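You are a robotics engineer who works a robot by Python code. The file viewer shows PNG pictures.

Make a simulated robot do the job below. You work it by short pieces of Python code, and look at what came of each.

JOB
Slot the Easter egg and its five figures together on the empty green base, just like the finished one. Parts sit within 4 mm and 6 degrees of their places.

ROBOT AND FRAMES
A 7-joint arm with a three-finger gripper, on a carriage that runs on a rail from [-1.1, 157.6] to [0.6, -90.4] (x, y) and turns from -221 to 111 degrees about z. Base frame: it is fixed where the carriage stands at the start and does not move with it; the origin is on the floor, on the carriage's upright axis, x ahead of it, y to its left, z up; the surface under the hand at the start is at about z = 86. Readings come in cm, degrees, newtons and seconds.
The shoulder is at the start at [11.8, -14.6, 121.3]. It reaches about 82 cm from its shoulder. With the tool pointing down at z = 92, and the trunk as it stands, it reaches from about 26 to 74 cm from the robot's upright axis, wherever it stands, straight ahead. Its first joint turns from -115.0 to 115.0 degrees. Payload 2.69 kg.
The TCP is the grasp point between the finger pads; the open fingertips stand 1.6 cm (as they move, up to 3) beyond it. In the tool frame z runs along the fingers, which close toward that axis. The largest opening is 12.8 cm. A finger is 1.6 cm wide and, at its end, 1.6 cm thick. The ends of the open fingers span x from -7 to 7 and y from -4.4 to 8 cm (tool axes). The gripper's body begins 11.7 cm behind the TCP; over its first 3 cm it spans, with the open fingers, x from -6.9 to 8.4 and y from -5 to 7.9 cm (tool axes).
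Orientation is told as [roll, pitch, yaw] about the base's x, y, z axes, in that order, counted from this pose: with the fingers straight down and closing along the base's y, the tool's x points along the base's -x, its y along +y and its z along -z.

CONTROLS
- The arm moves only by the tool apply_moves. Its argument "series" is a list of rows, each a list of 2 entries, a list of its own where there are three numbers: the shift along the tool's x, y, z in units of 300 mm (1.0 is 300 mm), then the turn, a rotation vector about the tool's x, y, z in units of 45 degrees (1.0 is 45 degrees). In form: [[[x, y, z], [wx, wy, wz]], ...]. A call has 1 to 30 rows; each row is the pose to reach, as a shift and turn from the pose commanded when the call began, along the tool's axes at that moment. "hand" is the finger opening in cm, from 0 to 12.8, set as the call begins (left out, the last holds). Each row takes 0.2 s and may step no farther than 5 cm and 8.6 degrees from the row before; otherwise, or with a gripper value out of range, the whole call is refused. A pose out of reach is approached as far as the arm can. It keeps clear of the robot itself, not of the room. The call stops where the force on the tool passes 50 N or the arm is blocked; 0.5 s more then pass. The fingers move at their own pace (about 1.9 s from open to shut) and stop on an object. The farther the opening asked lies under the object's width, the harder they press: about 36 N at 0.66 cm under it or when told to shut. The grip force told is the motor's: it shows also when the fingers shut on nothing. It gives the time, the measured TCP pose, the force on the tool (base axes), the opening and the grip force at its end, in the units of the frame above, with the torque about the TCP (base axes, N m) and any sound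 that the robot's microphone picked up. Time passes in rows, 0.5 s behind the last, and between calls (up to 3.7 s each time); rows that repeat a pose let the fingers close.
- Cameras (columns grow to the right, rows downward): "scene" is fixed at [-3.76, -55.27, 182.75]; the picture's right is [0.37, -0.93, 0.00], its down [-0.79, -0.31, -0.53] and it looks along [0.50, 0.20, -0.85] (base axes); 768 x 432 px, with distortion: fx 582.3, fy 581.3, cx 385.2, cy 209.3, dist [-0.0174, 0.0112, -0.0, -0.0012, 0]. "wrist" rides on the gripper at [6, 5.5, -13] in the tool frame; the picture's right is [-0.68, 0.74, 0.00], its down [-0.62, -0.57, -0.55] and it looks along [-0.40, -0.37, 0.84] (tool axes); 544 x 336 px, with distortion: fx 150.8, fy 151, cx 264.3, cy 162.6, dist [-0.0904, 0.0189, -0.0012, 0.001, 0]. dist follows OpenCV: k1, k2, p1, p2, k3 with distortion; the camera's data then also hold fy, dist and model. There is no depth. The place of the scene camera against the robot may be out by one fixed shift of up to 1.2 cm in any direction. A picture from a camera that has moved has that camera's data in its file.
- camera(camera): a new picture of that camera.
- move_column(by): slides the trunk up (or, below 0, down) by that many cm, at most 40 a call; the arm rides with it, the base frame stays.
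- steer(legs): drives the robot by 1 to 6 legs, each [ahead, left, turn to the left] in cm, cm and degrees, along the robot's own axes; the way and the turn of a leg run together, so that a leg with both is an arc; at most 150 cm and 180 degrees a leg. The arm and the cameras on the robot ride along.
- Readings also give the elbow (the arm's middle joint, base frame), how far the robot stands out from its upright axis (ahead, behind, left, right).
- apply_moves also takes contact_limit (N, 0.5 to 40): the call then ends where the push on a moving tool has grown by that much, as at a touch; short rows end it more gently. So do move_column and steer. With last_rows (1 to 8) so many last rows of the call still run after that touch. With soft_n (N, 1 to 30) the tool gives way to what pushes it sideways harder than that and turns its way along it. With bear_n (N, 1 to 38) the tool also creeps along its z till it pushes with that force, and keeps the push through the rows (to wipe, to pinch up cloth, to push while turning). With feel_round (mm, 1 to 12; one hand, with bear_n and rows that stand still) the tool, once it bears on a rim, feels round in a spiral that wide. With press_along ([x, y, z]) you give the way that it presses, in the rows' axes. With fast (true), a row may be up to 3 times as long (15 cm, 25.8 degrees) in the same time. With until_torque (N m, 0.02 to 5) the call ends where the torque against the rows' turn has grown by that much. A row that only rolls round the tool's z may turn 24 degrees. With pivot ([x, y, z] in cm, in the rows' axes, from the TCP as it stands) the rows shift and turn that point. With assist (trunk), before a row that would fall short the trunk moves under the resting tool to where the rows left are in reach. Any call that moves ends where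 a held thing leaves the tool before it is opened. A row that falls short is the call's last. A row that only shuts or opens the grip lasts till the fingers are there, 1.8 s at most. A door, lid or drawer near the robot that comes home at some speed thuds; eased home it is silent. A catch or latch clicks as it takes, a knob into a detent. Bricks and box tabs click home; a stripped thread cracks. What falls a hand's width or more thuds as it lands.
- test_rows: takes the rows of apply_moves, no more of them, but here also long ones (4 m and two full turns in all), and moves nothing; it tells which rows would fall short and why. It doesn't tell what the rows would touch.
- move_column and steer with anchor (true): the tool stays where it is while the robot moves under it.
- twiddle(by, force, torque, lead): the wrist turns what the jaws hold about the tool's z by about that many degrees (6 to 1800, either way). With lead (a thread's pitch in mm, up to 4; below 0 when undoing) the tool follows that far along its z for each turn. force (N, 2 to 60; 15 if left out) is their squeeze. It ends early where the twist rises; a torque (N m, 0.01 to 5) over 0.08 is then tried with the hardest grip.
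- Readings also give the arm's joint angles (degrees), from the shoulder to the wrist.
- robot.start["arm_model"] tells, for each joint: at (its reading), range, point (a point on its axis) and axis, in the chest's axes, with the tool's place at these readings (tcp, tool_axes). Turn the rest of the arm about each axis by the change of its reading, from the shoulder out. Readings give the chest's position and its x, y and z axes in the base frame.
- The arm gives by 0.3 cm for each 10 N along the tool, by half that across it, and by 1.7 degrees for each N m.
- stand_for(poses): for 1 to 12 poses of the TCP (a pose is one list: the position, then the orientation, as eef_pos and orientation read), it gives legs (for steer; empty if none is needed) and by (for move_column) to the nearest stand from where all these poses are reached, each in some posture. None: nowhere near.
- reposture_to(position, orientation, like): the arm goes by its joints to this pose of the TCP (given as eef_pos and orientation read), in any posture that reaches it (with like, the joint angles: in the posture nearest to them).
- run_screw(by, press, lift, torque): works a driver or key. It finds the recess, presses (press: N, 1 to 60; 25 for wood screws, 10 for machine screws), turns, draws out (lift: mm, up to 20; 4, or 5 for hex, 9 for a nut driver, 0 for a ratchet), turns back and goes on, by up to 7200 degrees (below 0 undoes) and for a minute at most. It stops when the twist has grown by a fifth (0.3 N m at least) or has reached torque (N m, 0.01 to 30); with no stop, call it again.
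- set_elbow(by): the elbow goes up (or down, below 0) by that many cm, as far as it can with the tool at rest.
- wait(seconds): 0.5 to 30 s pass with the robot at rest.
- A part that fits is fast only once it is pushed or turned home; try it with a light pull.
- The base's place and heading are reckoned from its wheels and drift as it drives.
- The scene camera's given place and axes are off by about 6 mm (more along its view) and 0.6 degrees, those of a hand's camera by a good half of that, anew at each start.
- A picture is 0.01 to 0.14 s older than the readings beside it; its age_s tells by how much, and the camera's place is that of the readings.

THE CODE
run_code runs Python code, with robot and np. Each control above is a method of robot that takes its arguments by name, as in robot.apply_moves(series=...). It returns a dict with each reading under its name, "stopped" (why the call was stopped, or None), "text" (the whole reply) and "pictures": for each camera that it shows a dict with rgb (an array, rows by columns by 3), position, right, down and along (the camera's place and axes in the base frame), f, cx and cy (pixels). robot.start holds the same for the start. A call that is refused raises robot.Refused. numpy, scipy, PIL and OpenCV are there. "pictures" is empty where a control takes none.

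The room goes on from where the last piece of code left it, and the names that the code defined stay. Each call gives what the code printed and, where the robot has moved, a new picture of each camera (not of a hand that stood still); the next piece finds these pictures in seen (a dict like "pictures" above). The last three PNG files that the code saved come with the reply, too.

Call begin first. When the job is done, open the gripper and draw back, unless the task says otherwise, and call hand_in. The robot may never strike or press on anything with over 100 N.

Request:
begin()

```text
The code runs in /workdir/runs/start0.
t: 0.0
eef_pos: [35.46, -23.81, 120.33]
orientation: [0.1, 0.0, 0.0]
contact_force: [0.1, 0.3, 0.7]
moment: [0.0, -0.03, 0.0]
grip_width: 12.79
gripper_force: 0.1
joint angles: [68.2, -46.9, -2.7, 110.8, -24.8, 85.4, -46.1]
elbow: [13.81, -15.44, 152.17]
trunk travel left (down, up): [-85.0, 14.0]
robot x, y, heading: [0.12, 0.13, 0.1]
stands out: [43.5, 21.8, 178.7, 111.5]
chest position: [-0.01, 0.09, 123.28]
chest axes: [[1.0, 0.0, 0.0], [0.0, 1.0, 0.0], [0.0, 0.0, 1.0]]
at 0 s; pictures: scene, wrist
```

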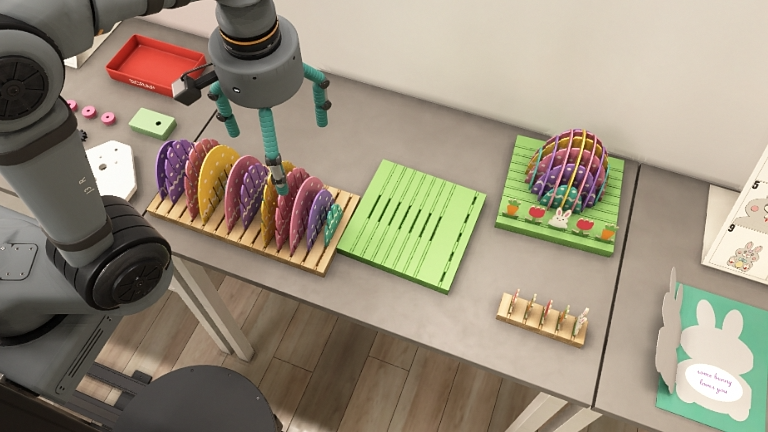

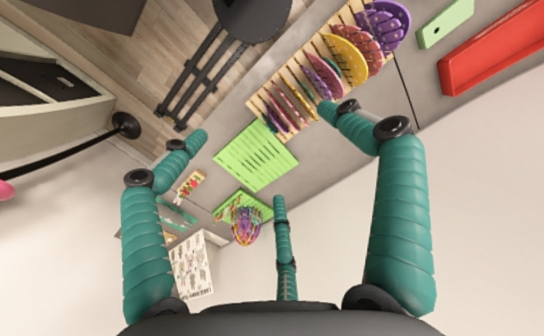

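```python
import cv2, json, time
from PIL import Image
s=robot.start
for k,v in s.items():
    if k!='pictures': print(k, v)
for n,p in s['pictures'].items():
    print(n,{k:v for k,v in p.items() if k!='rgb'})
def crop(rgb,box,sc,name):
    x0,y0,x1,y1=box
    im=cv2.resize(rgb[y0:y1,x0:x1],None,fx=sc,fy=sc,interpolation=cv2.INTER_CUBIC)
    Image.fromarray(im).save(name)
r=s['pictures']['scene']['rgb']
crop(r,(480,115,640,265),7,'a.png')
crop(r,(135,125,375,285),5,'b.png')
crop(r,(330,150,610,360),4.5,'c.png')
```

```text
stopped None
text t: 0.0
eef_pos: [35.46, -23.81, 120.33]
orientation: [0.1, 0.0, 0.0]
contact_force: [0.1, 0.3, 0.7]
moment: [0.0, -0.03, 0.0]
grip_width: 12.79
gripper_force: 0.1
joint angles: [68.2, -46.9, -2.7, 110.8, -24.8, 85.4, -46.1]
elbow: [13.81, -15.44, 152.17]
trunk travel left (down, up): [-85.0, 14.0]
robot x, y, heading: [0.12, 0.13, 0.1]
stands out: [43.5, 21.8, 178.7, 111.5]
chest position: [-0.01, 0.09, 123.28]
chest axes: [[1.0, 0.0, 0.0], [0.0, 1.0, 0.0], [0.0, 0.0, 1.0]]
t 0.0
eef_pos [35.46, -23.81, 120.33]
orientation [0.1, 0.0, 0.0]
contact_force [0.1, 0.3, 0.7]
moment [0.0, -0.03, 0.0]
grip_width 12.79
gripper_force 0.1
joint angles [68.2, -46.9, -2.7, 110.8, -24.8, 85.4, -46.1]
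elbow [13.81, -15.44, 152.17]
trunk travel left (down, up) [-85.0, 14.0]
robot x, y, heading [0.12, 0.13, 0.1]
stands out [43.5, 21.8, 178.7, 111.5]
chest position [-0.01, 0.09, 123.28]
chest axes [[1.0, 0.0, 0.0], [0.0, 1.0, 0.0], [0.0, 0.0, 1.0]]
arm_model {'at': [68.19, -46.88, -2.72, 110.78, -24.78, 85.42, -46.09], 'range': [[-112.0, 112.0], [-135.0, 135.0], [-18.0, 155.0], [2.0, 147.0], [-164.0, 164.0], [-164.0, 164.0], [-172.0, 172.0]], 'point': [[6.0, 0.0, -10.0], [11.83, -14.58, -2.0], [11.83, -14.58, 0.0], [13.83, -15.36, 28.86], [21.45, -18.33, 29.88], [35.49, -23.81, 24.97], [35.49, -23.81, 17.97]], 'axis': [[0.0, 0.0, -1.0], [0.0, 0.0, -1.0], [0.3635, 0.9316, 0.0], [0.3635, 0.9316, 0.0], [0.8857, -0.3456, -0.31], [0.624, 0.6004, -0.5001], [0.0001, 0.0001, -1.0]], 'slides': [False, False, False, False, False, False, False], 'tcp': [35.49, -23.81, -3.03], 'tool_axes': [[-1.0, 0.0003, -0.0001], [0.0003, 1.0, 0.0001], [0.0001, 0.0001, -1.0]]}
scene {'position': array([ -3.76, -55.27, 182.75]), 'right': array([ 0.3665, -0.9304,  0.    ]), 'down': array([-0.7876, -0.3103, -0.5324]), 'along': array([ 0.4954,  0.1951, -0.8465]), 'f': 582.3, 'cx': 385.2, 'cy': 209.3, 'fy': 581.3, 'dist': array([-0.0174,  0.0112, -0.    , -0.0012,  0.    ]), 'model': 'radial', 'age_s': 0.093}
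wrist {'position': array([ 29.43, -18.51, 133.01]), 'right': array([0.6772, 0.7358, 0.0016]), 'down': array([ 0.6149, -0.5671,  0.5481]), 'along': array([ 0.4042, -0.3701, -0.8365]), 'f': 150.8, 'cx': 264.3, 'cy': 162.6, 'fy': 151.0, 'dist': array([-0.0904,  0.0189, -0.0012,  0.001 ,  0.    ]), 'model': 'radial', 'age_s': 0.04}
at 0 s; pictures: a.png, b.png, c.png
```

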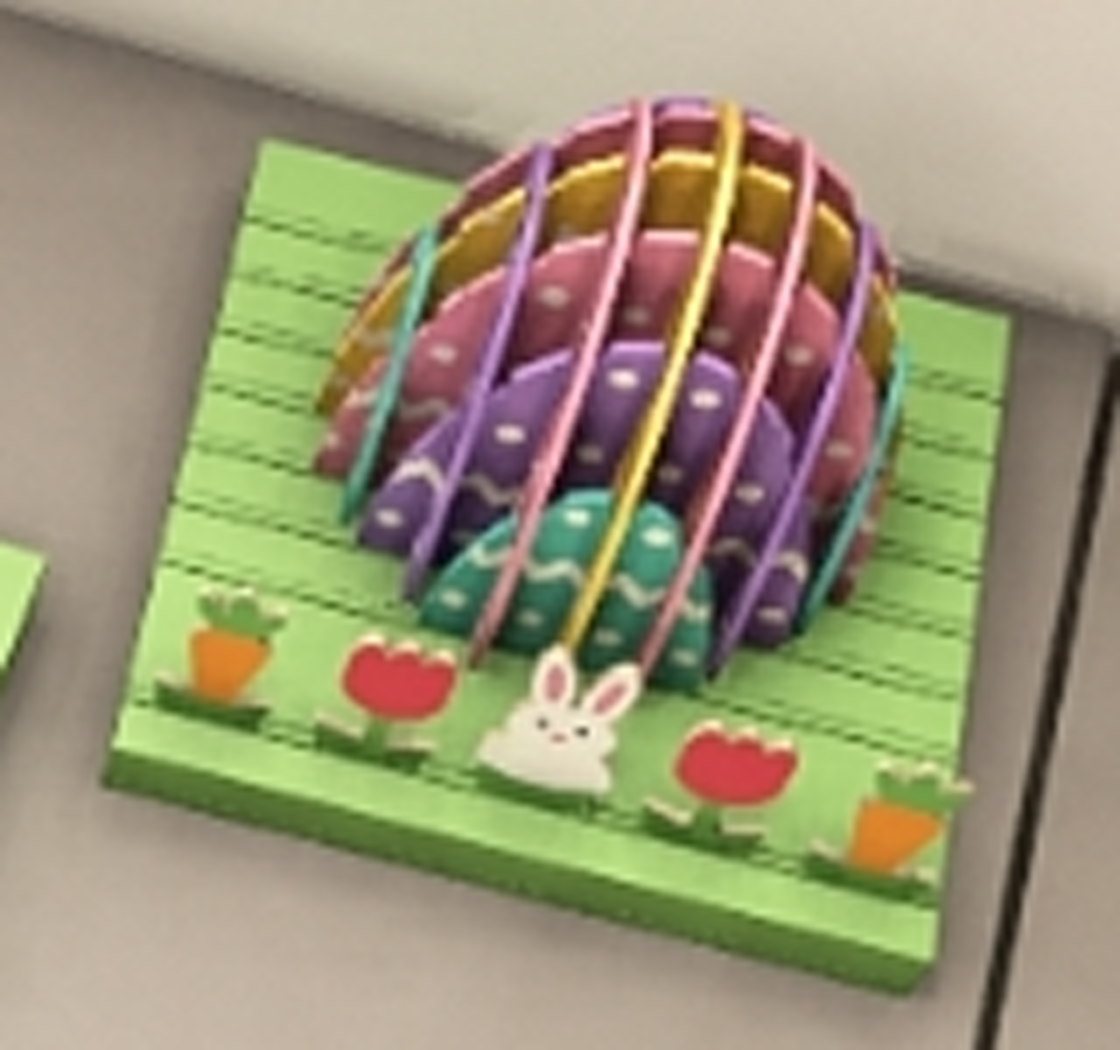

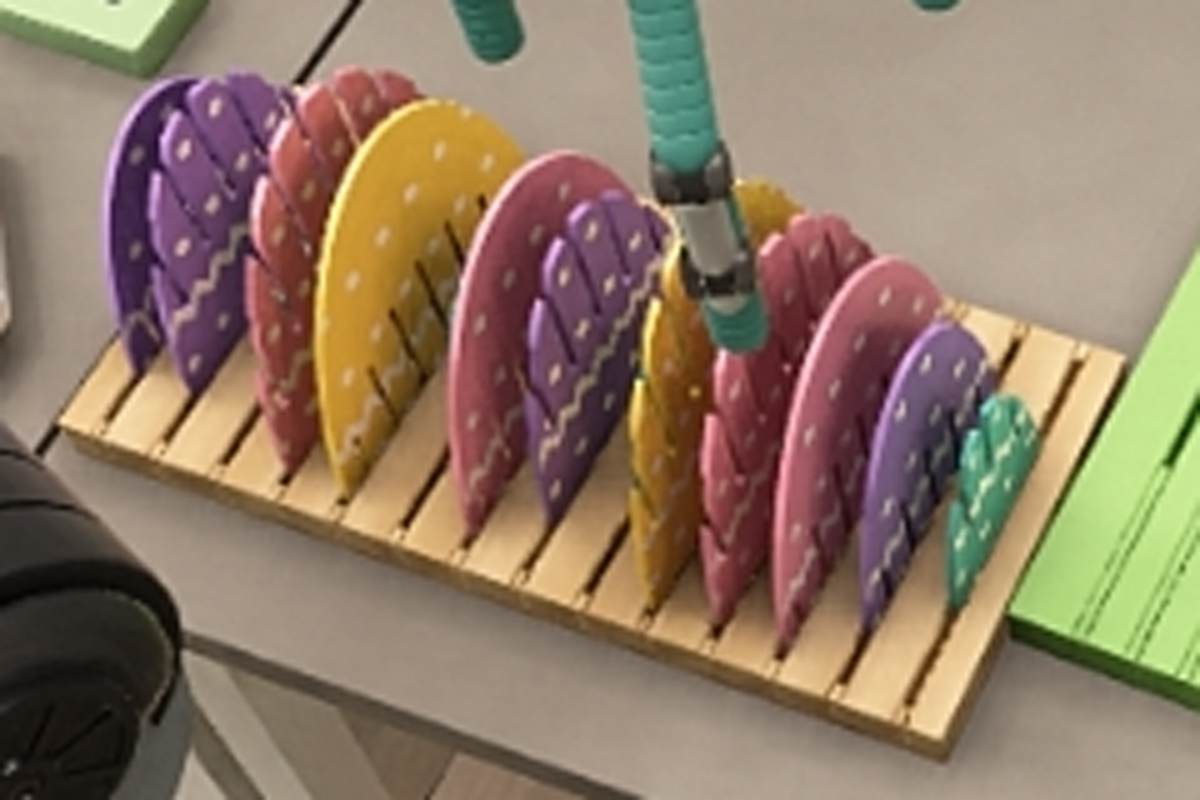

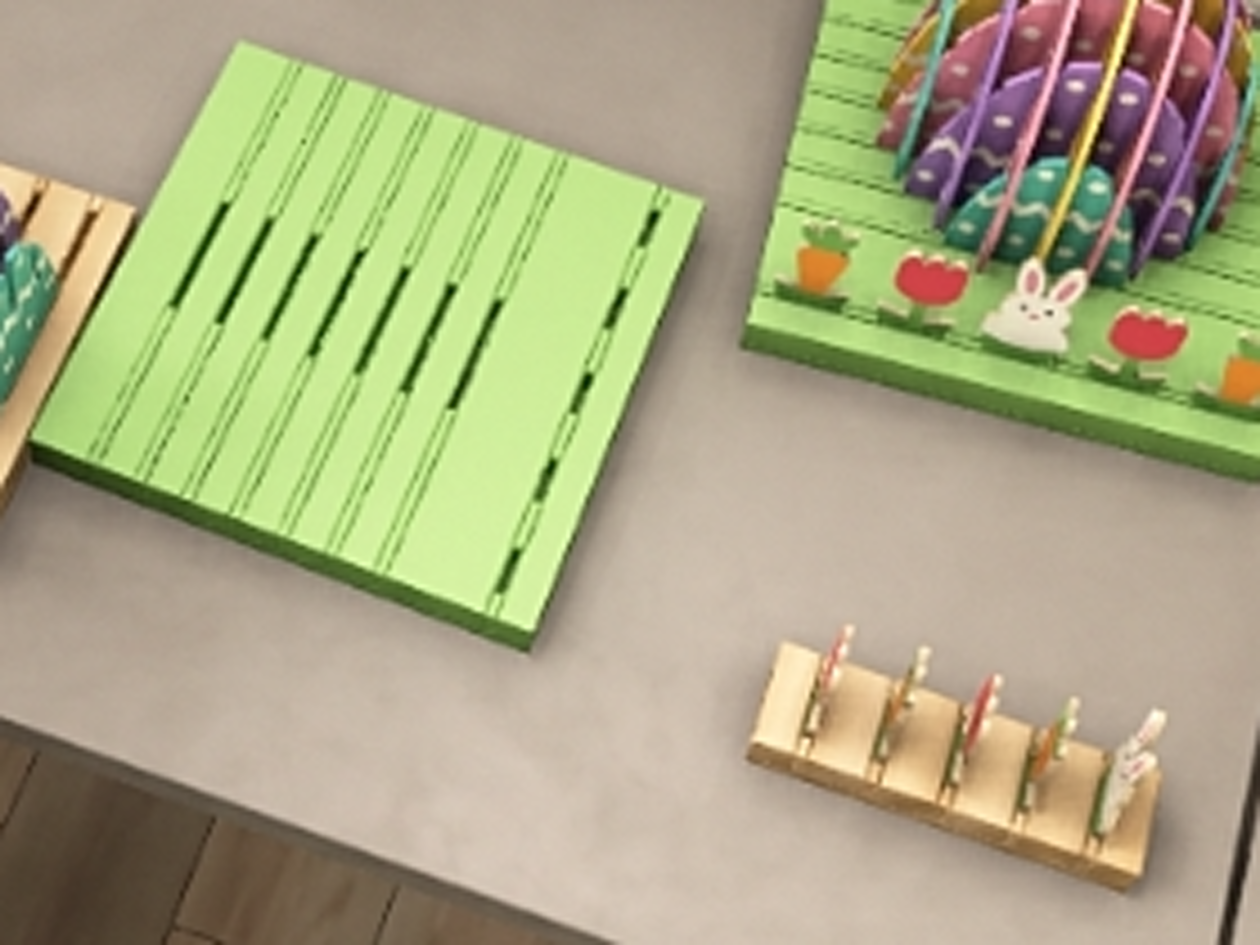

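```python
from scipy.spatial.transform import Rotation as Rot
import pickle, os
R0=np.diag([-1.,1,-1])
def ori2R(o): return Rot.from_euler('xyz',o,degrees=True).as_matrix()@R0
def R2ori(R): return Rot.from_matrix(R@R0.T).as_euler('xyz',degrees=True)
def Kmat(p): return np.array([[p['f'],0,p['cx']],[0,p['fy'],p['cy']],[0,0,1.]])
def camR(p):
    M=np.array([p['right'],p['down'],p['along']],float)
    u,s_,vt=np.linalg.svd(M); return u@vt
def proj(p,X):
    X=np.atleast_2d(np.array(X,float)); Y=(X-p['position'])@camR(p).T
    x=Y[:,0]/Y[:,2]; y=Y[:,1]/Y[:,2]; k1,k2,p1,p2,k3=p['dist']; r2=x*x+y*y
    f=1+k1*r2+k2*r2**2+k3*r2**3
    xd=x*f+2*p1*x*y+p2*(r2+2*x*x); yd=y*f+p1*(r2+2*y*y)+2*p2*x*y
    return np.c_[p['f']*xd+p['cx'],p['fy']*yd+p['cy']]
def ray(p,uv):
    uv=np.atleast_2d(np.array(uv,float))
    n=cv2.undistortPointsIter(uv.reshape(-1,1,2),Kmat(p),np.array(p['dist'],float),None,None,(cv2.TERM_CRITERIA_COUNT|cv2.TERM_CRITERIA_EPS,100,1e-9)).reshape(-1,2)
    d=np.c_[n,np.ones(len(n))]@camR(p); return d/np.linalg.norm(d,axis=1)[:,None]
def onz(p,uv,z):
    d=ray(p,uv); t=(z-p['position'][2])/d[:,2]; return p['position']+d*t[:,None]
np.set_printoptions(precision=2,suppress=True,linewidth=160)
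sc0=s['pictures']['scene']
def cpx(pts,box,sc): return (np.array(pts,float)+.5)/sc-.5+np.array(box[:2])
for z in (84,86):
  print(z)
  print('base',onz(sc0,cpx([(238,42),(705,201),(533,628),(30,441)],(330,150),4.5),z))
  print('figrack',onz(sc0,cpx([(783,643),(1163,765),(1140,875),(748,745)],(330,150),4.5),z))
  print('model',onz(sc0,cpx([(263,140),(1013,318),(932,962),(110,745)],(480,115),7),z))
  print('rack',onz(sc0,cpx([(60,420),(948,738),(1125,355)],(135,125),5),z))
print(onz(sc0,[(330,73),(640,163),(595,408),(172,252)],84))
print([m for m in dir(robot) if not m.startswith('_')])
```

```text
84
base [[ 65.57 -27.35  84.  ]
 [ 64.95 -50.36  84.  ]
 [ 42.05 -49.7   84.  ]
 [ 42.47 -26.95  84.  ]]
figrack [[ 45.16 -59.44  84.  ]
 [ 45.58 -75.    84.  ]
 [ 40.73 -75.05  84.  ]
 [ 40.35 -59.31  84.  ]]
model [[ 82.56 -52.25  84.  ]
 [ 84.19 -75.25  84.  ]
 [ 61.03 -76.76  84.  ]
 [ 59.47 -53.8   84.  ]]
rack [[ 36.63  12.11  84.  ]
 [ 36.84 -26.98  84.  ]
 [ 55.19 -26.46  84.  ]]
86
base [[ 64.16 -27.91  86.  ]
 [ 63.56 -50.45  86.  ]
 [ 41.13 -49.81  86.  ]
 [ 41.53 -27.52  86.  ]]
figrack [[ 44.17 -59.35  86.  ]
 [ 44.58 -74.6   86.  ]
 [ 39.83 -74.64  86.  ]
 [ 39.46 -59.23  86.  ]]
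model [[ 80.81 -52.31  86.  ]
 [ 82.41 -74.85  86.  ]
 [ 59.71 -76.32  86.  ]
 [ 58.19 -53.83  86.  ]]
rack [[ 35.81  10.75  86.  ]
 [ 36.02 -27.56  86.  ]
 [ 53.99 -27.04  86.  ]]
[[ 84.57  -6.53  84.  ]
 [ 84.62 -78.5   84.  ]
 [ 30.56 -79.11  84.  ]
 [ 30.04   1.96  84.  ]]
['Refused', 'start']
at 0 s; pictures: none, as the robot has not moved
```

```python
ST={'last':s,'pics':{}, 'n':0}
def upd(r):
    ST['last']=r; return r
def pose(r=None):
    r=r or ST['last']; return np.array(r['eef_pos'],float), ori2R(r['orientation'])
def brief(r=None):
    r=r or ST['last']
    print('t',r['t'],'pos',r['eef_pos'],'ori',r['orientation'],'F',r['contact_force'],'M',r['moment'],'w',r['grip_width'],'gf',r['gripper_force'],'stop',r['stopped'])
def snap(cam='wrist',name=None):
    r=robot.camera(camera=cam); p=dict(r['pictures'][cam])
    p['eef']=pose(r) if 'eef_pos' in r else pose(); p['w']=ST['last']['grip_width']
    if name: ST['pics'][name]=p; pickle.dump(p,open(f'pic_{name}.pkl','wb'))
    return p
def hand(w,n=1):
    return upd(robot.apply_moves(series=[[[0,0,0],[0,0,0]]]*n,hand=w))
ims=[];ims2=[]
for w in (6,3,1.5,0):
    r=hand(w,2); brief()
    ims.append(snap('wrist',f'g{w}')['rgb']); ims2.append(snap('scene',f'gs{w}')['rgb'][30:230,180:350])
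print(r['text']); print(r['pictures'].keys()); print(robot.camera(camera='wrist')['text'])
Image.fromarray(cv2.resize(np.vstack([np.hstack(ims[:2]),np.hstack(ims[2:])]),None,fx=1.5,fy=1.5,interpolation=cv2.INTER_CUBIC)).save('a.png')
Image.fromarray(cv2.resize(np.hstack(ims2),None,fx=2.5,fy=2.5,interpolation=cv2.INTER_CUBIC)).save('b.png')
```

```text
t 1.4 pos [35.45, -23.8, 120.33] ori [0.1, 0.0, 0.0] F [0.2, 0.6, 0.4] M [-0.02, 0.02, -0.01] w 6.01 gf 0.1 stop None
t 2.4 pos [35.45, -23.8, 120.33] ori [0.1, 0.0, 0.0] F [0.5, 0.0, -0.8] M [-0.01, 0.01, -0.02] w 3.01 gf 0.0 stop None
t 3.1 pos [35.45, -23.81, 120.33] ori [0.1, 0.0, 0.0] F [0.5, -0.6, 0.0] M [0.02, 0.05, -0.01] w 1.5 gf 0.1 stop None
t 4.0 pos [35.45, -23.81, 120.33] ori [0.1, 0.0, 0.0] F [-1.3, 0.6, -0.5] M [-0.02, -0.01, -0.01] w 0.23 gf 29.8 stop None
t: 4.0
eef_pos: [35.45, -23.81, 120.33]
orientation: [0.1, 0.0, 0.0]
contact_force: [-1.3, 0.6, -0.5]
mean force: [0.03, 0.46, 0.17]
moment: [-0.02, -0.01, -0.01]
grip_width: 0.23
gripper_force: 29.8
joint angles: [68.2, -46.9, -2.7, 110.8, -24.8, 85.4, -46.1]
elbow: [13.81, -15.44, 152.17]
joints allow a turn about the tool's z of: [240.0, -130.0]
trunk travel left (down, up): [-85.0, 14.0]
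robot x, y, heading: [0.12, 0.13, 0.1]
stands out: [42.4, 21.8, 178.7, 111.5]
chest position: [-0.01, 0.09, 123.28]
chest axes: [[1.0, 0.0, 0.0], [0.0, 1.0, 0.0], [0.0, 0.0, 1.0]]
dict_keys([])
taken
at 4 s; pictures: scene, wrist, a.png, b.png
```

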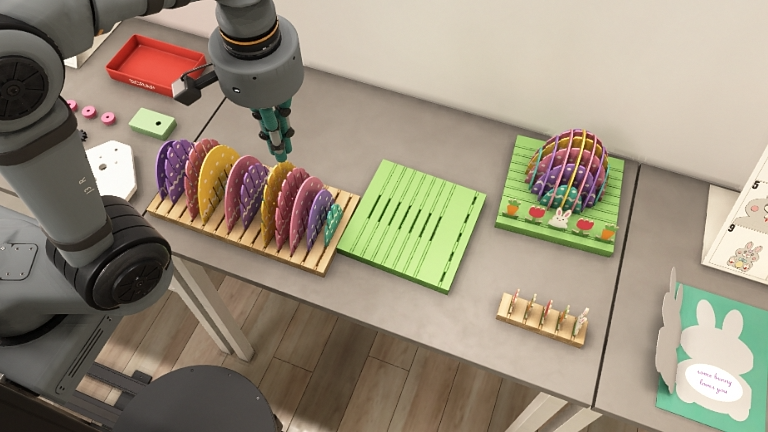

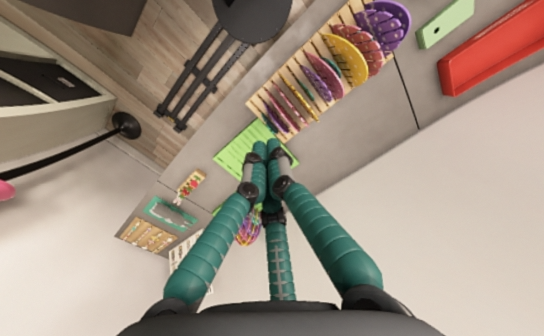

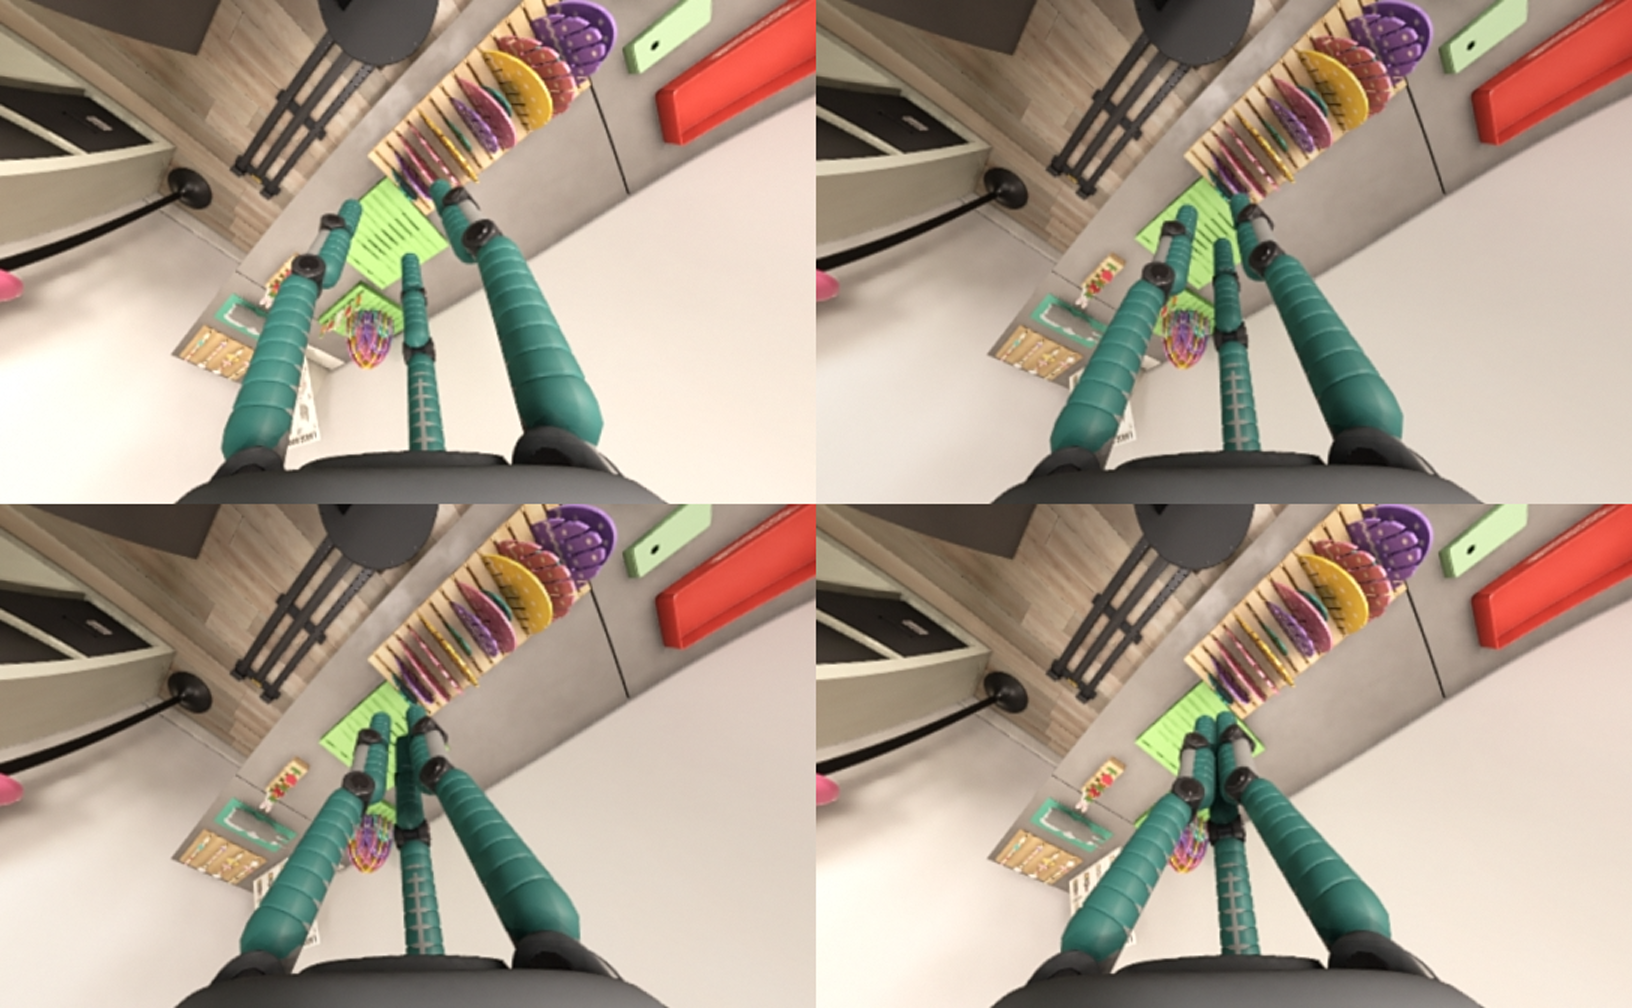

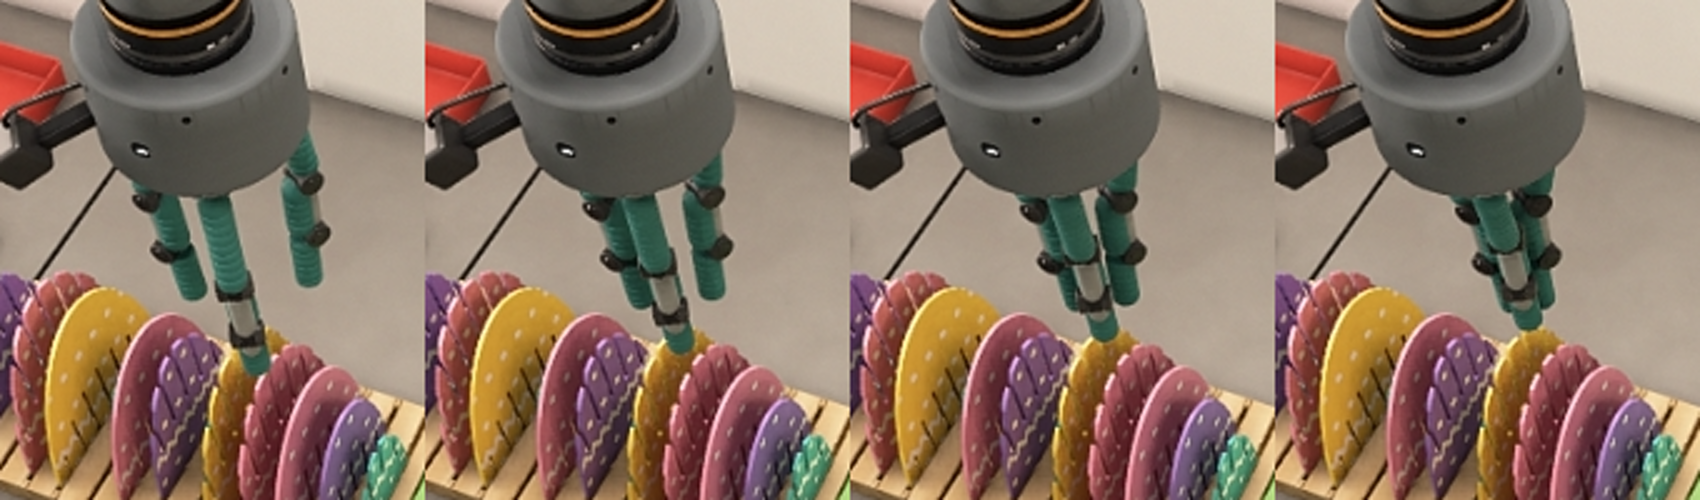

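```python
def rows_to(p0,Rc,p1,R1,step=3.0,astep=7.0,nmin=1,ease=True):
    d=Rc.T@(np.array(p1,float)-p0); rv=Rot.from_matrix(Rc.T@R1).as_rotvec(degrees=True)
    n=int(max(nmin,np.ceil(np.linalg.norm(d)/step),np.ceil(np.linalg.norm(rv)/astep)))
    return [[list(map(float,d*k/n/30)),list(map(float,rv*k/n/45))] for k in range(1,n+1)]
def goto(p,o=None,step=3.0,astep=7.0,fix=1,tol=0.03,**kw):
    p=np.array(p,float)
    R1=pose()[1] if o is None else (np.array(o) if np.ndim(o)==2 else ori2R(o))
    it=0
    while True:
        p0,Rc=pose(); rows=rows_to(p0,Rc,p,R1,step,astep)
        part=len(rows)>30
        r=upd(robot.apply_moves(series=rows[:30],**kw))
        if r['stopped']: print('STOP',r['stopped']); return r
        if part: continue
        p0,Rc=pose(); e=np.linalg.norm(p0-p); a=np.degrees(Rot.from_matrix(Rc.T@R1).magnitude())
        if (e<tol and a<0.15) or it>=fix:
            if e>0.3 or a>1: print('off by',e,a)
            return r
        it+=1
def test(p,o):
    p0,Rc=pose(); R1=np.array(o) if np.ndim(o)==2 else ori2R(o)
    return robot.test_rows(series=rows_to(p0,Rc,p,R1,10,20))['text']
def save(img,name,sc=1):
    if sc!=1: img=cv2.resize(img,None,fx=sc,fy=sc,interpolation=cv2.INTER_CUBIC)
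    Image.fromarray(img).save(name)
def avg(cam,n=4,name=None):
    ps=[snap(cam) for _ in range(n)]; p=ps[-1]
    p['rgbf']=np.mean([q['rgb'].astype(np.float32) for q in ps],0); p['rgb']=np.clip(p['rgbf']+.5,0,255).astype(np.uint8)
    if name: ST['pics'][name]=p; pickle.dump(p,open(f'pic_{name}.pkl','wb'))
    return p
t0=time.time()
a=snap('scene'); b=snap('scene'); print(np.std(a['rgb'].astype(float)-b['rgb']),time.time()-t0)
a=snap('wrist'); b=snap('wrist'); print(np.std(a['rgb'].astype(float)-b['rgb']),time.time()-t0)
avg('scene',4,'scene0')
hand(12.8,8)
r=upd(robot.steer(legs=[[0,-20,0]])); print(r['text'],time.time()-t0)
```

```text
1.0809836454193513 3.358095645904541
7.208578266507007 4.003425121307373
t: 9.3
eef_pos: [35.64, -44.0, 120.24]
orientation: [0.1, 0.0, 0.0]
contact_force: [0.7, -0.5, 0.1]
moment: [0.04, -0.03, 0.01]
grip_width: 12.75
gripper_force: 0.0
joint angles: [68.2, -46.9, -2.7, 110.8, -24.8, 85.4, -46.1]
elbow: [14.24, -35.36, 152.32]
trunk travel left (down, up): [-85.0, 14.0]
robot x, y, heading: [-0.15, -20.44, -0.2]
stands out: [43.5, 21.8, 198.8, 91.4]
chest position: [0.12, -20.13, 123.16]
chest axes: [[1.0, 0.0, -0.0001], [0.0, 1.0, 0.0009], [0.0001, -0.0009, 1.0]] 9.371840000152588
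at 9 s; pictures: scene, wrist
```

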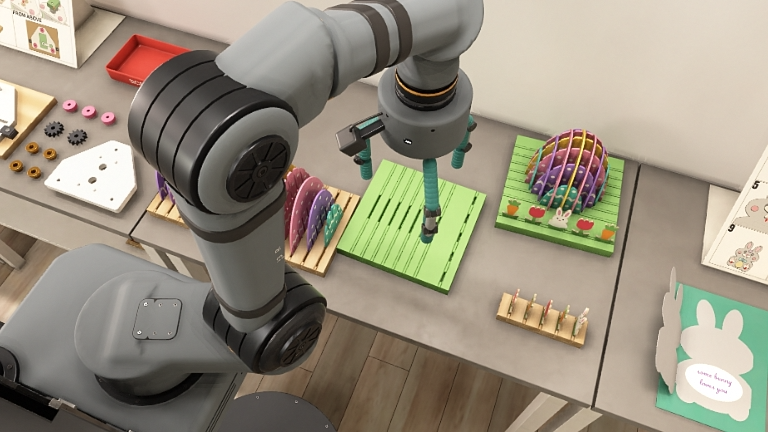

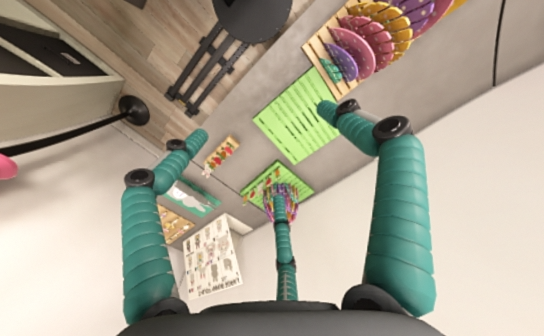

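```python
print(test([54,-41,96],[0,0,0]))
goto([54,-42,104],[0,0,0]); brief()
p=avg('wrist',2,'b0')
goto([54,-42,94],[0,0,0]); brief(); print(ST['last']['joint angles'],ST['last']['elbow'],ST['last']['chest position'])
p=avg('wrist',2,'b1'); save(p['rgb'],'a.png',3)
print(p['position'],p['eef'][0])
```

```text
every row is in reach
t 12.4 pos [54.01, -41.84, 103.85] ori [0.1, 0.0, -0.1] F [-0.2, -0.6, 0.4] M [0.02, 0.04, -0.01] w 12.75 gf 0.1 stop None
t 14.2 pos [54.06, -42.13, 94.21] ori [0.3, -0.2, -0.1] F [0.1, 0.0, 1.0] M [0.04, 0.05, 0.01] w 12.75 gf 0.1 stop None
[53.5, -39.6, 48.6, 98.0, -9.6, 38.7, -24.0] [38.71, -38.64, 139.82] [0.12, -20.15, 123.38]
[ 48.08 -36.77 107.06] [ 54.06 -42.13  94.21]
at 14 s; pictures: scene, wrist, a.png
```

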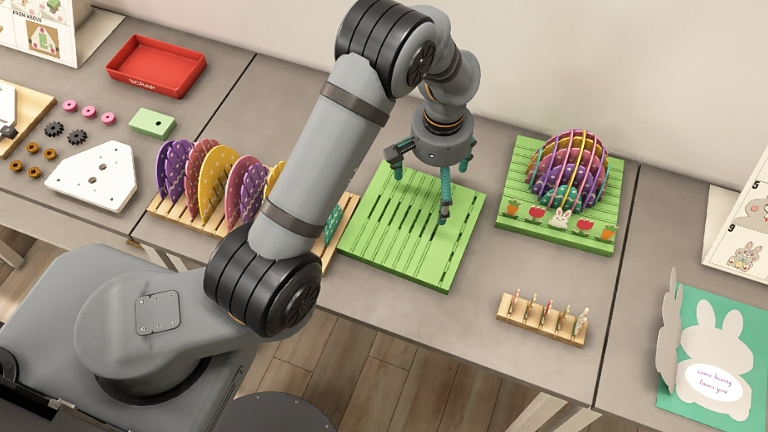

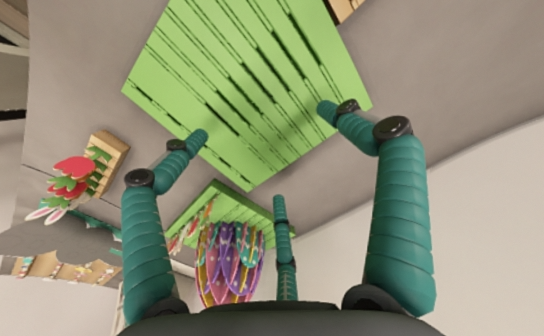

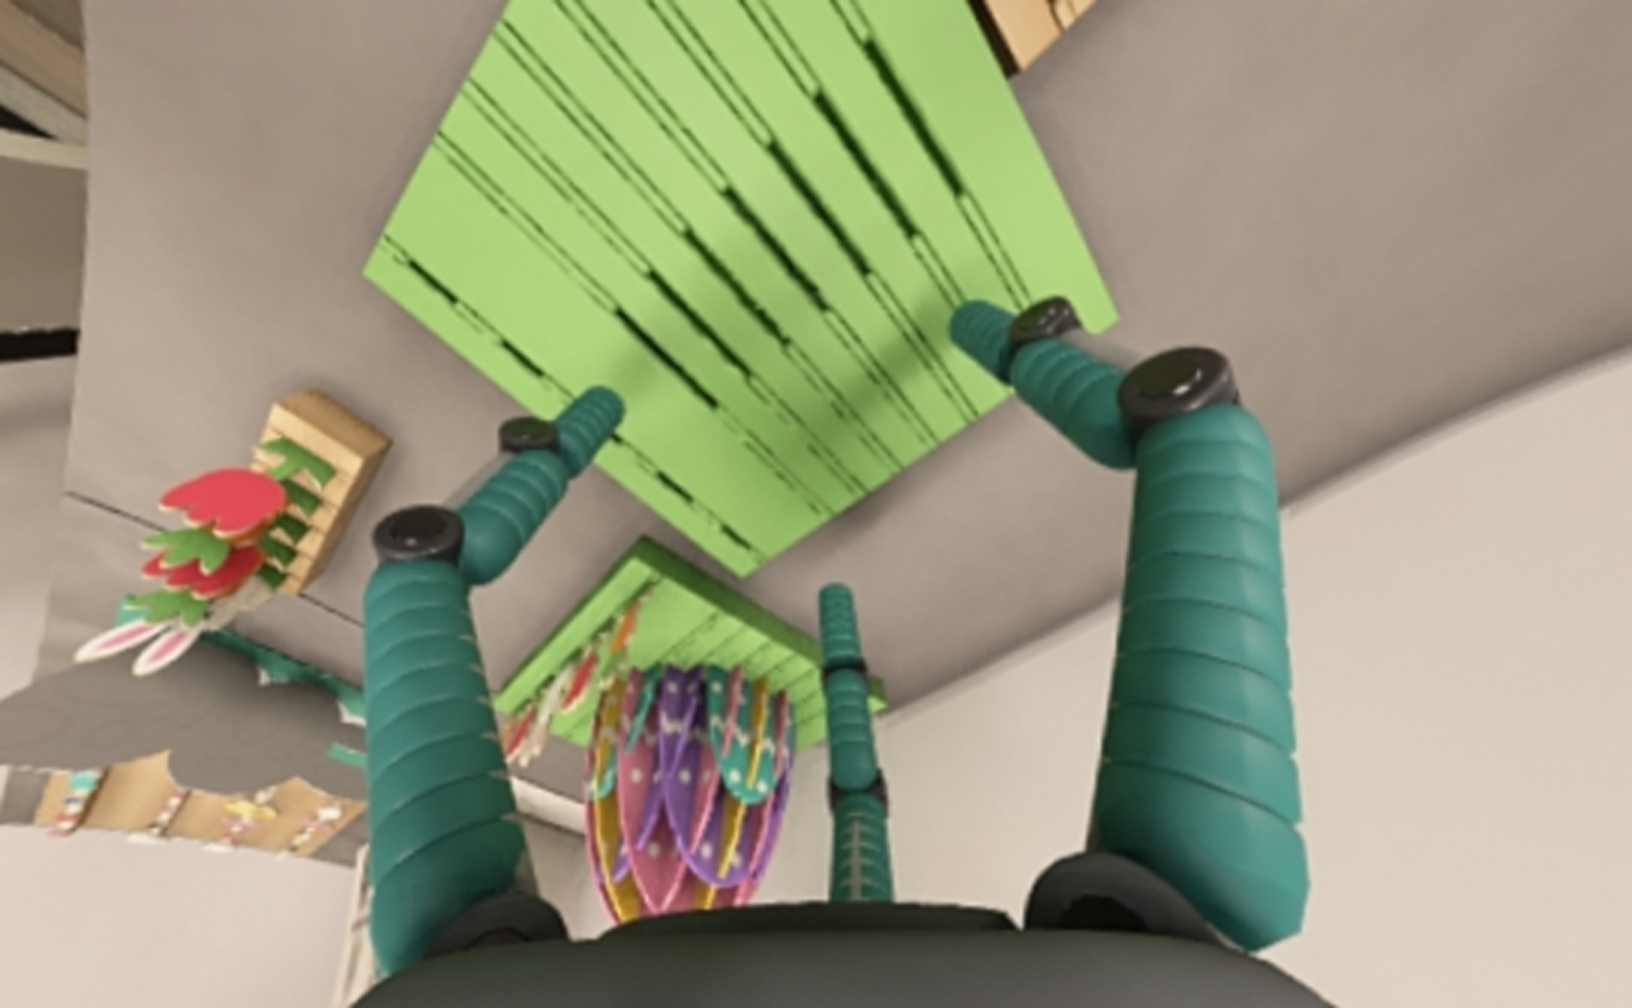

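```python
def rel(d,rv=(0,0,0),n=1,hold=0,**kw):
    Rc=pose()[1]; d=Rc.T@np.array(d,float); rv=Rc.T@np.array(rv,float)
    rows=[[list(map(float,d*k/n/30)),list(map(float,rv*k/n/45))] for k in range(1,n+1)]
    rows+= [rows[-1]]*hold
    return upd(robot.apply_moves(series=rows,**kw))
def wait(t=0.5): return upd(robot.wait(seconds=t))
wait(1); brief()
wait(1); brief()
rel([0,0,5],n=2); brief(); wait(.5); brief(); wait(1); brief()
rel([0,0,-5],n=5,hold=2); brief(); wait(.5); brief(); wait(1); brief()
for d in ([0.1,0,0],[0.1,0,0],[-.1,0,0],[-.1,0,0],[0,.1,0],[0,.1,0],[0,-.1,0],[0,-.1,0],[0,0,.1],[0,0,-.1]):
    rel(d); print(d,end=' '); brief()
```

```text
t 15.2 pos [54.05, -42.17, 94.18] ori [0.3, -0.2, -0.2] F [0.2, -0.2, 0.2] M [0.02, 0.01, -0.02] w 12.75 gf 0.0 stop None
t 16.2 pos [54.06, -42.17, 94.18] ori [0.3, -0.2, -0.2] F [0.6, -0.3, -0.1] M [0.01, 0.01, 0.03] w 12.75 gf 0.0 stop None
t 17.0 pos [54.01, -42.15, 99.34] ori [0.3, -0.3, -0.2] F [0.2, 0.1, 0.1] M [0.02, -0.01, 0.0] w 12.75 gf 0.1 stop None
t 17.5 pos [54.04, -42.16, 99.36] ori [0.3, -0.2, -0.2] F [-0.3, -0.3, -0.2] M [0.03, 0.01, 0.03] w 12.75 gf 0.1 stop None
t 18.5 pos [54.04, -42.15, 99.36] ori [0.3, -0.2, -0.2] F [0.2, 0.1, 0.4] M [0.0, -0.02, 0.0] w 12.75 gf 0.1 stop None
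t 19.9 pos [54.04, -42.09, 94.21] ori [0.3, -0.2, -0.2] F [0.2, -0.7, -0.3] M [0.01, 0.01, -0.01] w 12.75 gf 0.1 stop None
t 20.4 pos [54.02, -42.09, 94.2] ori [0.3, -0.2, -0.2] F [0.1, 1.1, 0.3] M [0.02, 0.02, -0.01] w 12.75 gf 0.0 stop None
t 21.4 pos [54.03, -42.09, 94.2] ori [0.3, -0.2, -0.2] F [0.1, 0.1, 0.5] M [-0.02, 0.01, -0.01] w 12.75 gf 0.1 stop None
[0.1, 0, 0] t 21.9 pos [54.09, -42.17, 94.35] ori [0.4, -0.1, -0.2] F [-0.4, 0.3, -0.4] M [0.01, -0.02, 0.01] w 12.75 gf 0.0 stop None
[0.1, 0, 0] t 22.3 pos [54.27, -42.08, 94.31] ori [0.4, -0.1, -0.2] F [-0.2, -0.1, 0.9] M [-0.01, -0.03, 0.0] w 12.75 gf 0.0 stop None
[-0.1, 0, 0] t 22.6 pos [54.28, -42.08, 94.31] ori [0.3, -0.2, -0.2] F [-0.5, 0.5, -0.4] M [-0.01, 0.01, -0.04] w 12.75 gf 0.0 stop None
[-0.1, 0, 0] t 23.1 pos [54.04, -42.13, 94.26] ori [0.3, -0.2, -0.2] F [0.1, 1.1, -0.6] M [-0.03, -0.01, 0.01] w 12.75 gf 0.1 stop None
[0, 0.1, 0] t 23.6 pos [54.04, -41.97, 94.3] ori [0.3, -0.2, -0.2] F [0.1, 0.5, 0.3] M [0.0, -0.01, -0.02] w 12.75 gf 0.1 stop None
[0, 0.1, 0] t 24.1 pos [53.91, -41.94, 94.27] ori [0.3, -0.2, -0.2] F [0.3, 0.3, -0.9] M [-0.01, -0.01, 0.01] w 12.75 gf 0.0 stop None
[0, -0.1, 0] t 24.7 pos [54.0, -42.02, 94.3] ori [0.3, -0.2, -0.1] F [0.5, -0.9, -0.2] M [0.01, 0.0, -0.01] w 12.75 gf 0.1 stop None
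[0, -0.1, 0] t 25.0 pos [54.0, -42.03, 94.3] ori [0.3, -0.2, -0.2] F [0.2, -0.5, 0.1] M [-0.03, 0.01, -0.02] w 12.75 gf 0.0 stop None
[0, 0, 0.1] t 25.5 pos [54.03, -42.22, 94.25] ori [0.4, -0.2, -0.2] F [0.1, -0.1, 0.4] M [0.04, 0.02, 0.0] w 12.75 gf 0.2 stop None
[0, 0, -0.1] t 26.1 pos [54.02, -41.99, 94.18] ori [0.3, -0.2, -0.2] F [0.1, -0.3, 0.2] M [-0.01, -0.01, -0.02] w 12.75 gf 0.1 stop None
at 26 s; pictures: scene, wrist
```

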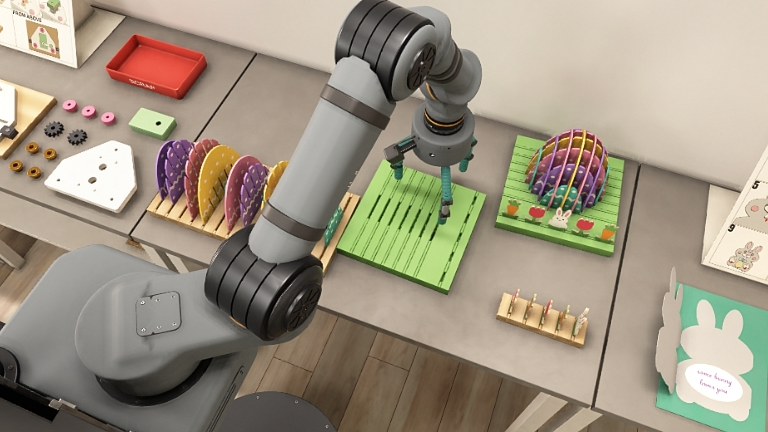

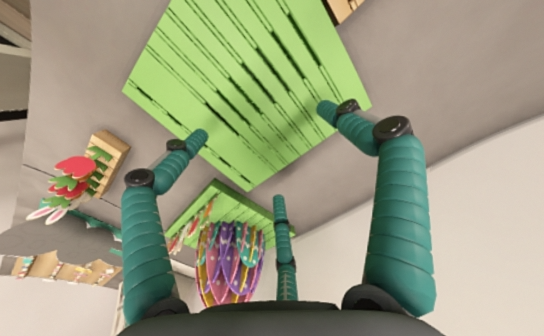

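```python
def rect(p,O,U,V,ur,vr,res=0.03,key='rgb',interp=cv2.INTER_CUBIC):
    us=np.arange(ur[0],ur[1],res); vs=np.arange(vr[0],vr[1],res)
    uu,vv=np.meshgrid(us,vs); X=np.array(O,float)+uu[...,None]*np.array(U,float)+vv[...,None]*np.array(V,float)
    Xf=X.reshape(-1,3); uv=proj(p,Xf)
    Y=(Xf-p['position'])@camR(p).T; bad=(Y[:,2]<=0.1)|(np.hypot(Y[:,0],Y[:,1])>2.6*Y[:,2]); uv[bad]=-10
    uv=uv.reshape(X.shape[0],X.shape[1],2).astype(np.float32)
    return cv2.remap(p[key],uv[...,0],uv[...,1],interp,borderMode=cv2.BORDER_CONSTANT)
def top(p,z,xr,yr,res=0.03):
    # picture: up=+x, right=-y
    return rect(p,[0,0,z],[0,-1,0],[-1,0,0],(-yr[1],-yr[0]),(-xr[1],-xr[0]),res)
pref=avg('wrist',2); ref=top(pref,85.5,(45,55),(-44,-30),0.04)[...,1].astype(np.float32)
cmd=np.zeros(3); out=[]
for d in ([0.1,0,0],[0.1,0,0],[-.1,0,0],[-.1,0,0],[0,.1,0],[0,.1,0],[0,-.1,0],[0,-.1,0],[0,.03,0],[0,.03,0],[0,.03,0],[0,-.03,0],[0,-.03,0],[0,-.03,0]):
    rel(d,hold=2); cmd+=d; q=snap(); qq=dict(pref); qq['rgb']=q['rgb']
    im=top(qq,85.5,(45,55),(-44,-30),0.04)[...,1].astype(np.float32)
    W=np.eye(2,3,dtype=np.float32); cc,W=cv2.findTransformECC(ref,im,W,cv2.MOTION_TRANSLATION,(3,100,1e-6),None,5)
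    print(cmd, 'meas',q['eef'][0]-pref['eef'][0],'img',np.round([W[1,2]*.04,W[0,2]*.04],3),round(cc,3), 'cam',q['position']-pref['position'])
save(top(pref,85.5,(38,68),(-54,-24),0.03),'a.png')
```

```text
[0.1 0.  0. ] meas [ 0.12 -0.11  0.09] img [ 0.06 -0.03] 0.978 cam [ 0.16 -0.15  0.02]
[0.2 0.  0. ] meas [ 0.12 -0.11  0.09] img [ 0.06 -0.03] 0.982 cam [ 0.16 -0.15  0.02]
[0.1 0.  0. ] meas [ 0.12 -0.11  0.09] img [ 0.06 -0.04] 0.978 cam [ 0.16 -0.15  0.02]
[0. 0. 0.] meas [ 0.09 -0.14  0.11] img [0.   0.02] 0.993 cam [-0.01 -0.02  0.03]
[0.  0.1 0. ] meas [-0.11 -0.06 -0.04] img [0.01 0.12] 0.982 cam [ 0.02 -0.06  0.03]
[0.  0.2 0. ] meas [0.03 0.1  0.05] img [0.05 0.28] 0.976 cam [0.01 0.18 0.02]
[0.  0.1 0. ] meas [0.03 0.01 0.1 ] img [0.08 0.17] 0.982 cam [ 0.07  0.15 -0.08]
[0. 0. 0.] meas [ 0.1  -0.09  0.  ] img [0.08 0.08] 0.986 cam [ 0.03 -0.05  0.  ]
[0.   0.03 0.  ] meas [ 0.12 -0.06  0.03] img [0.07 0.17] 0.98 cam [0.03 0.09 0.05]
[0.   0.06 0.  ] meas [ 0.11 -0.06  0.03] img [0.07 0.17] 0.983 cam [0.03 0.08 0.06]
[0.   0.09 0.  ] meas [ 0.12 -0.06  0.03] img [0.07 0.17] 0.982 cam [0.03 0.08 0.06]
[0.   0.06 0.  ] meas [ 0.11 -0.06  0.03] img [0.07 0.17] 0.982 cam [0.03 0.08 0.06]
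[0.   0.03 0.  ] meas [0.04 0.01 0.19] img [0.08 0.07] 0.986 cam [ 0.12 -0.03 -0.05]
[0. 0. 0.] meas [0.04 0.   0.19] img [0.08 0.06] 0.988 cam [ 0.12 -0.03 -0.05]
at 36 s; pictures: scene, wrist, a.png
```

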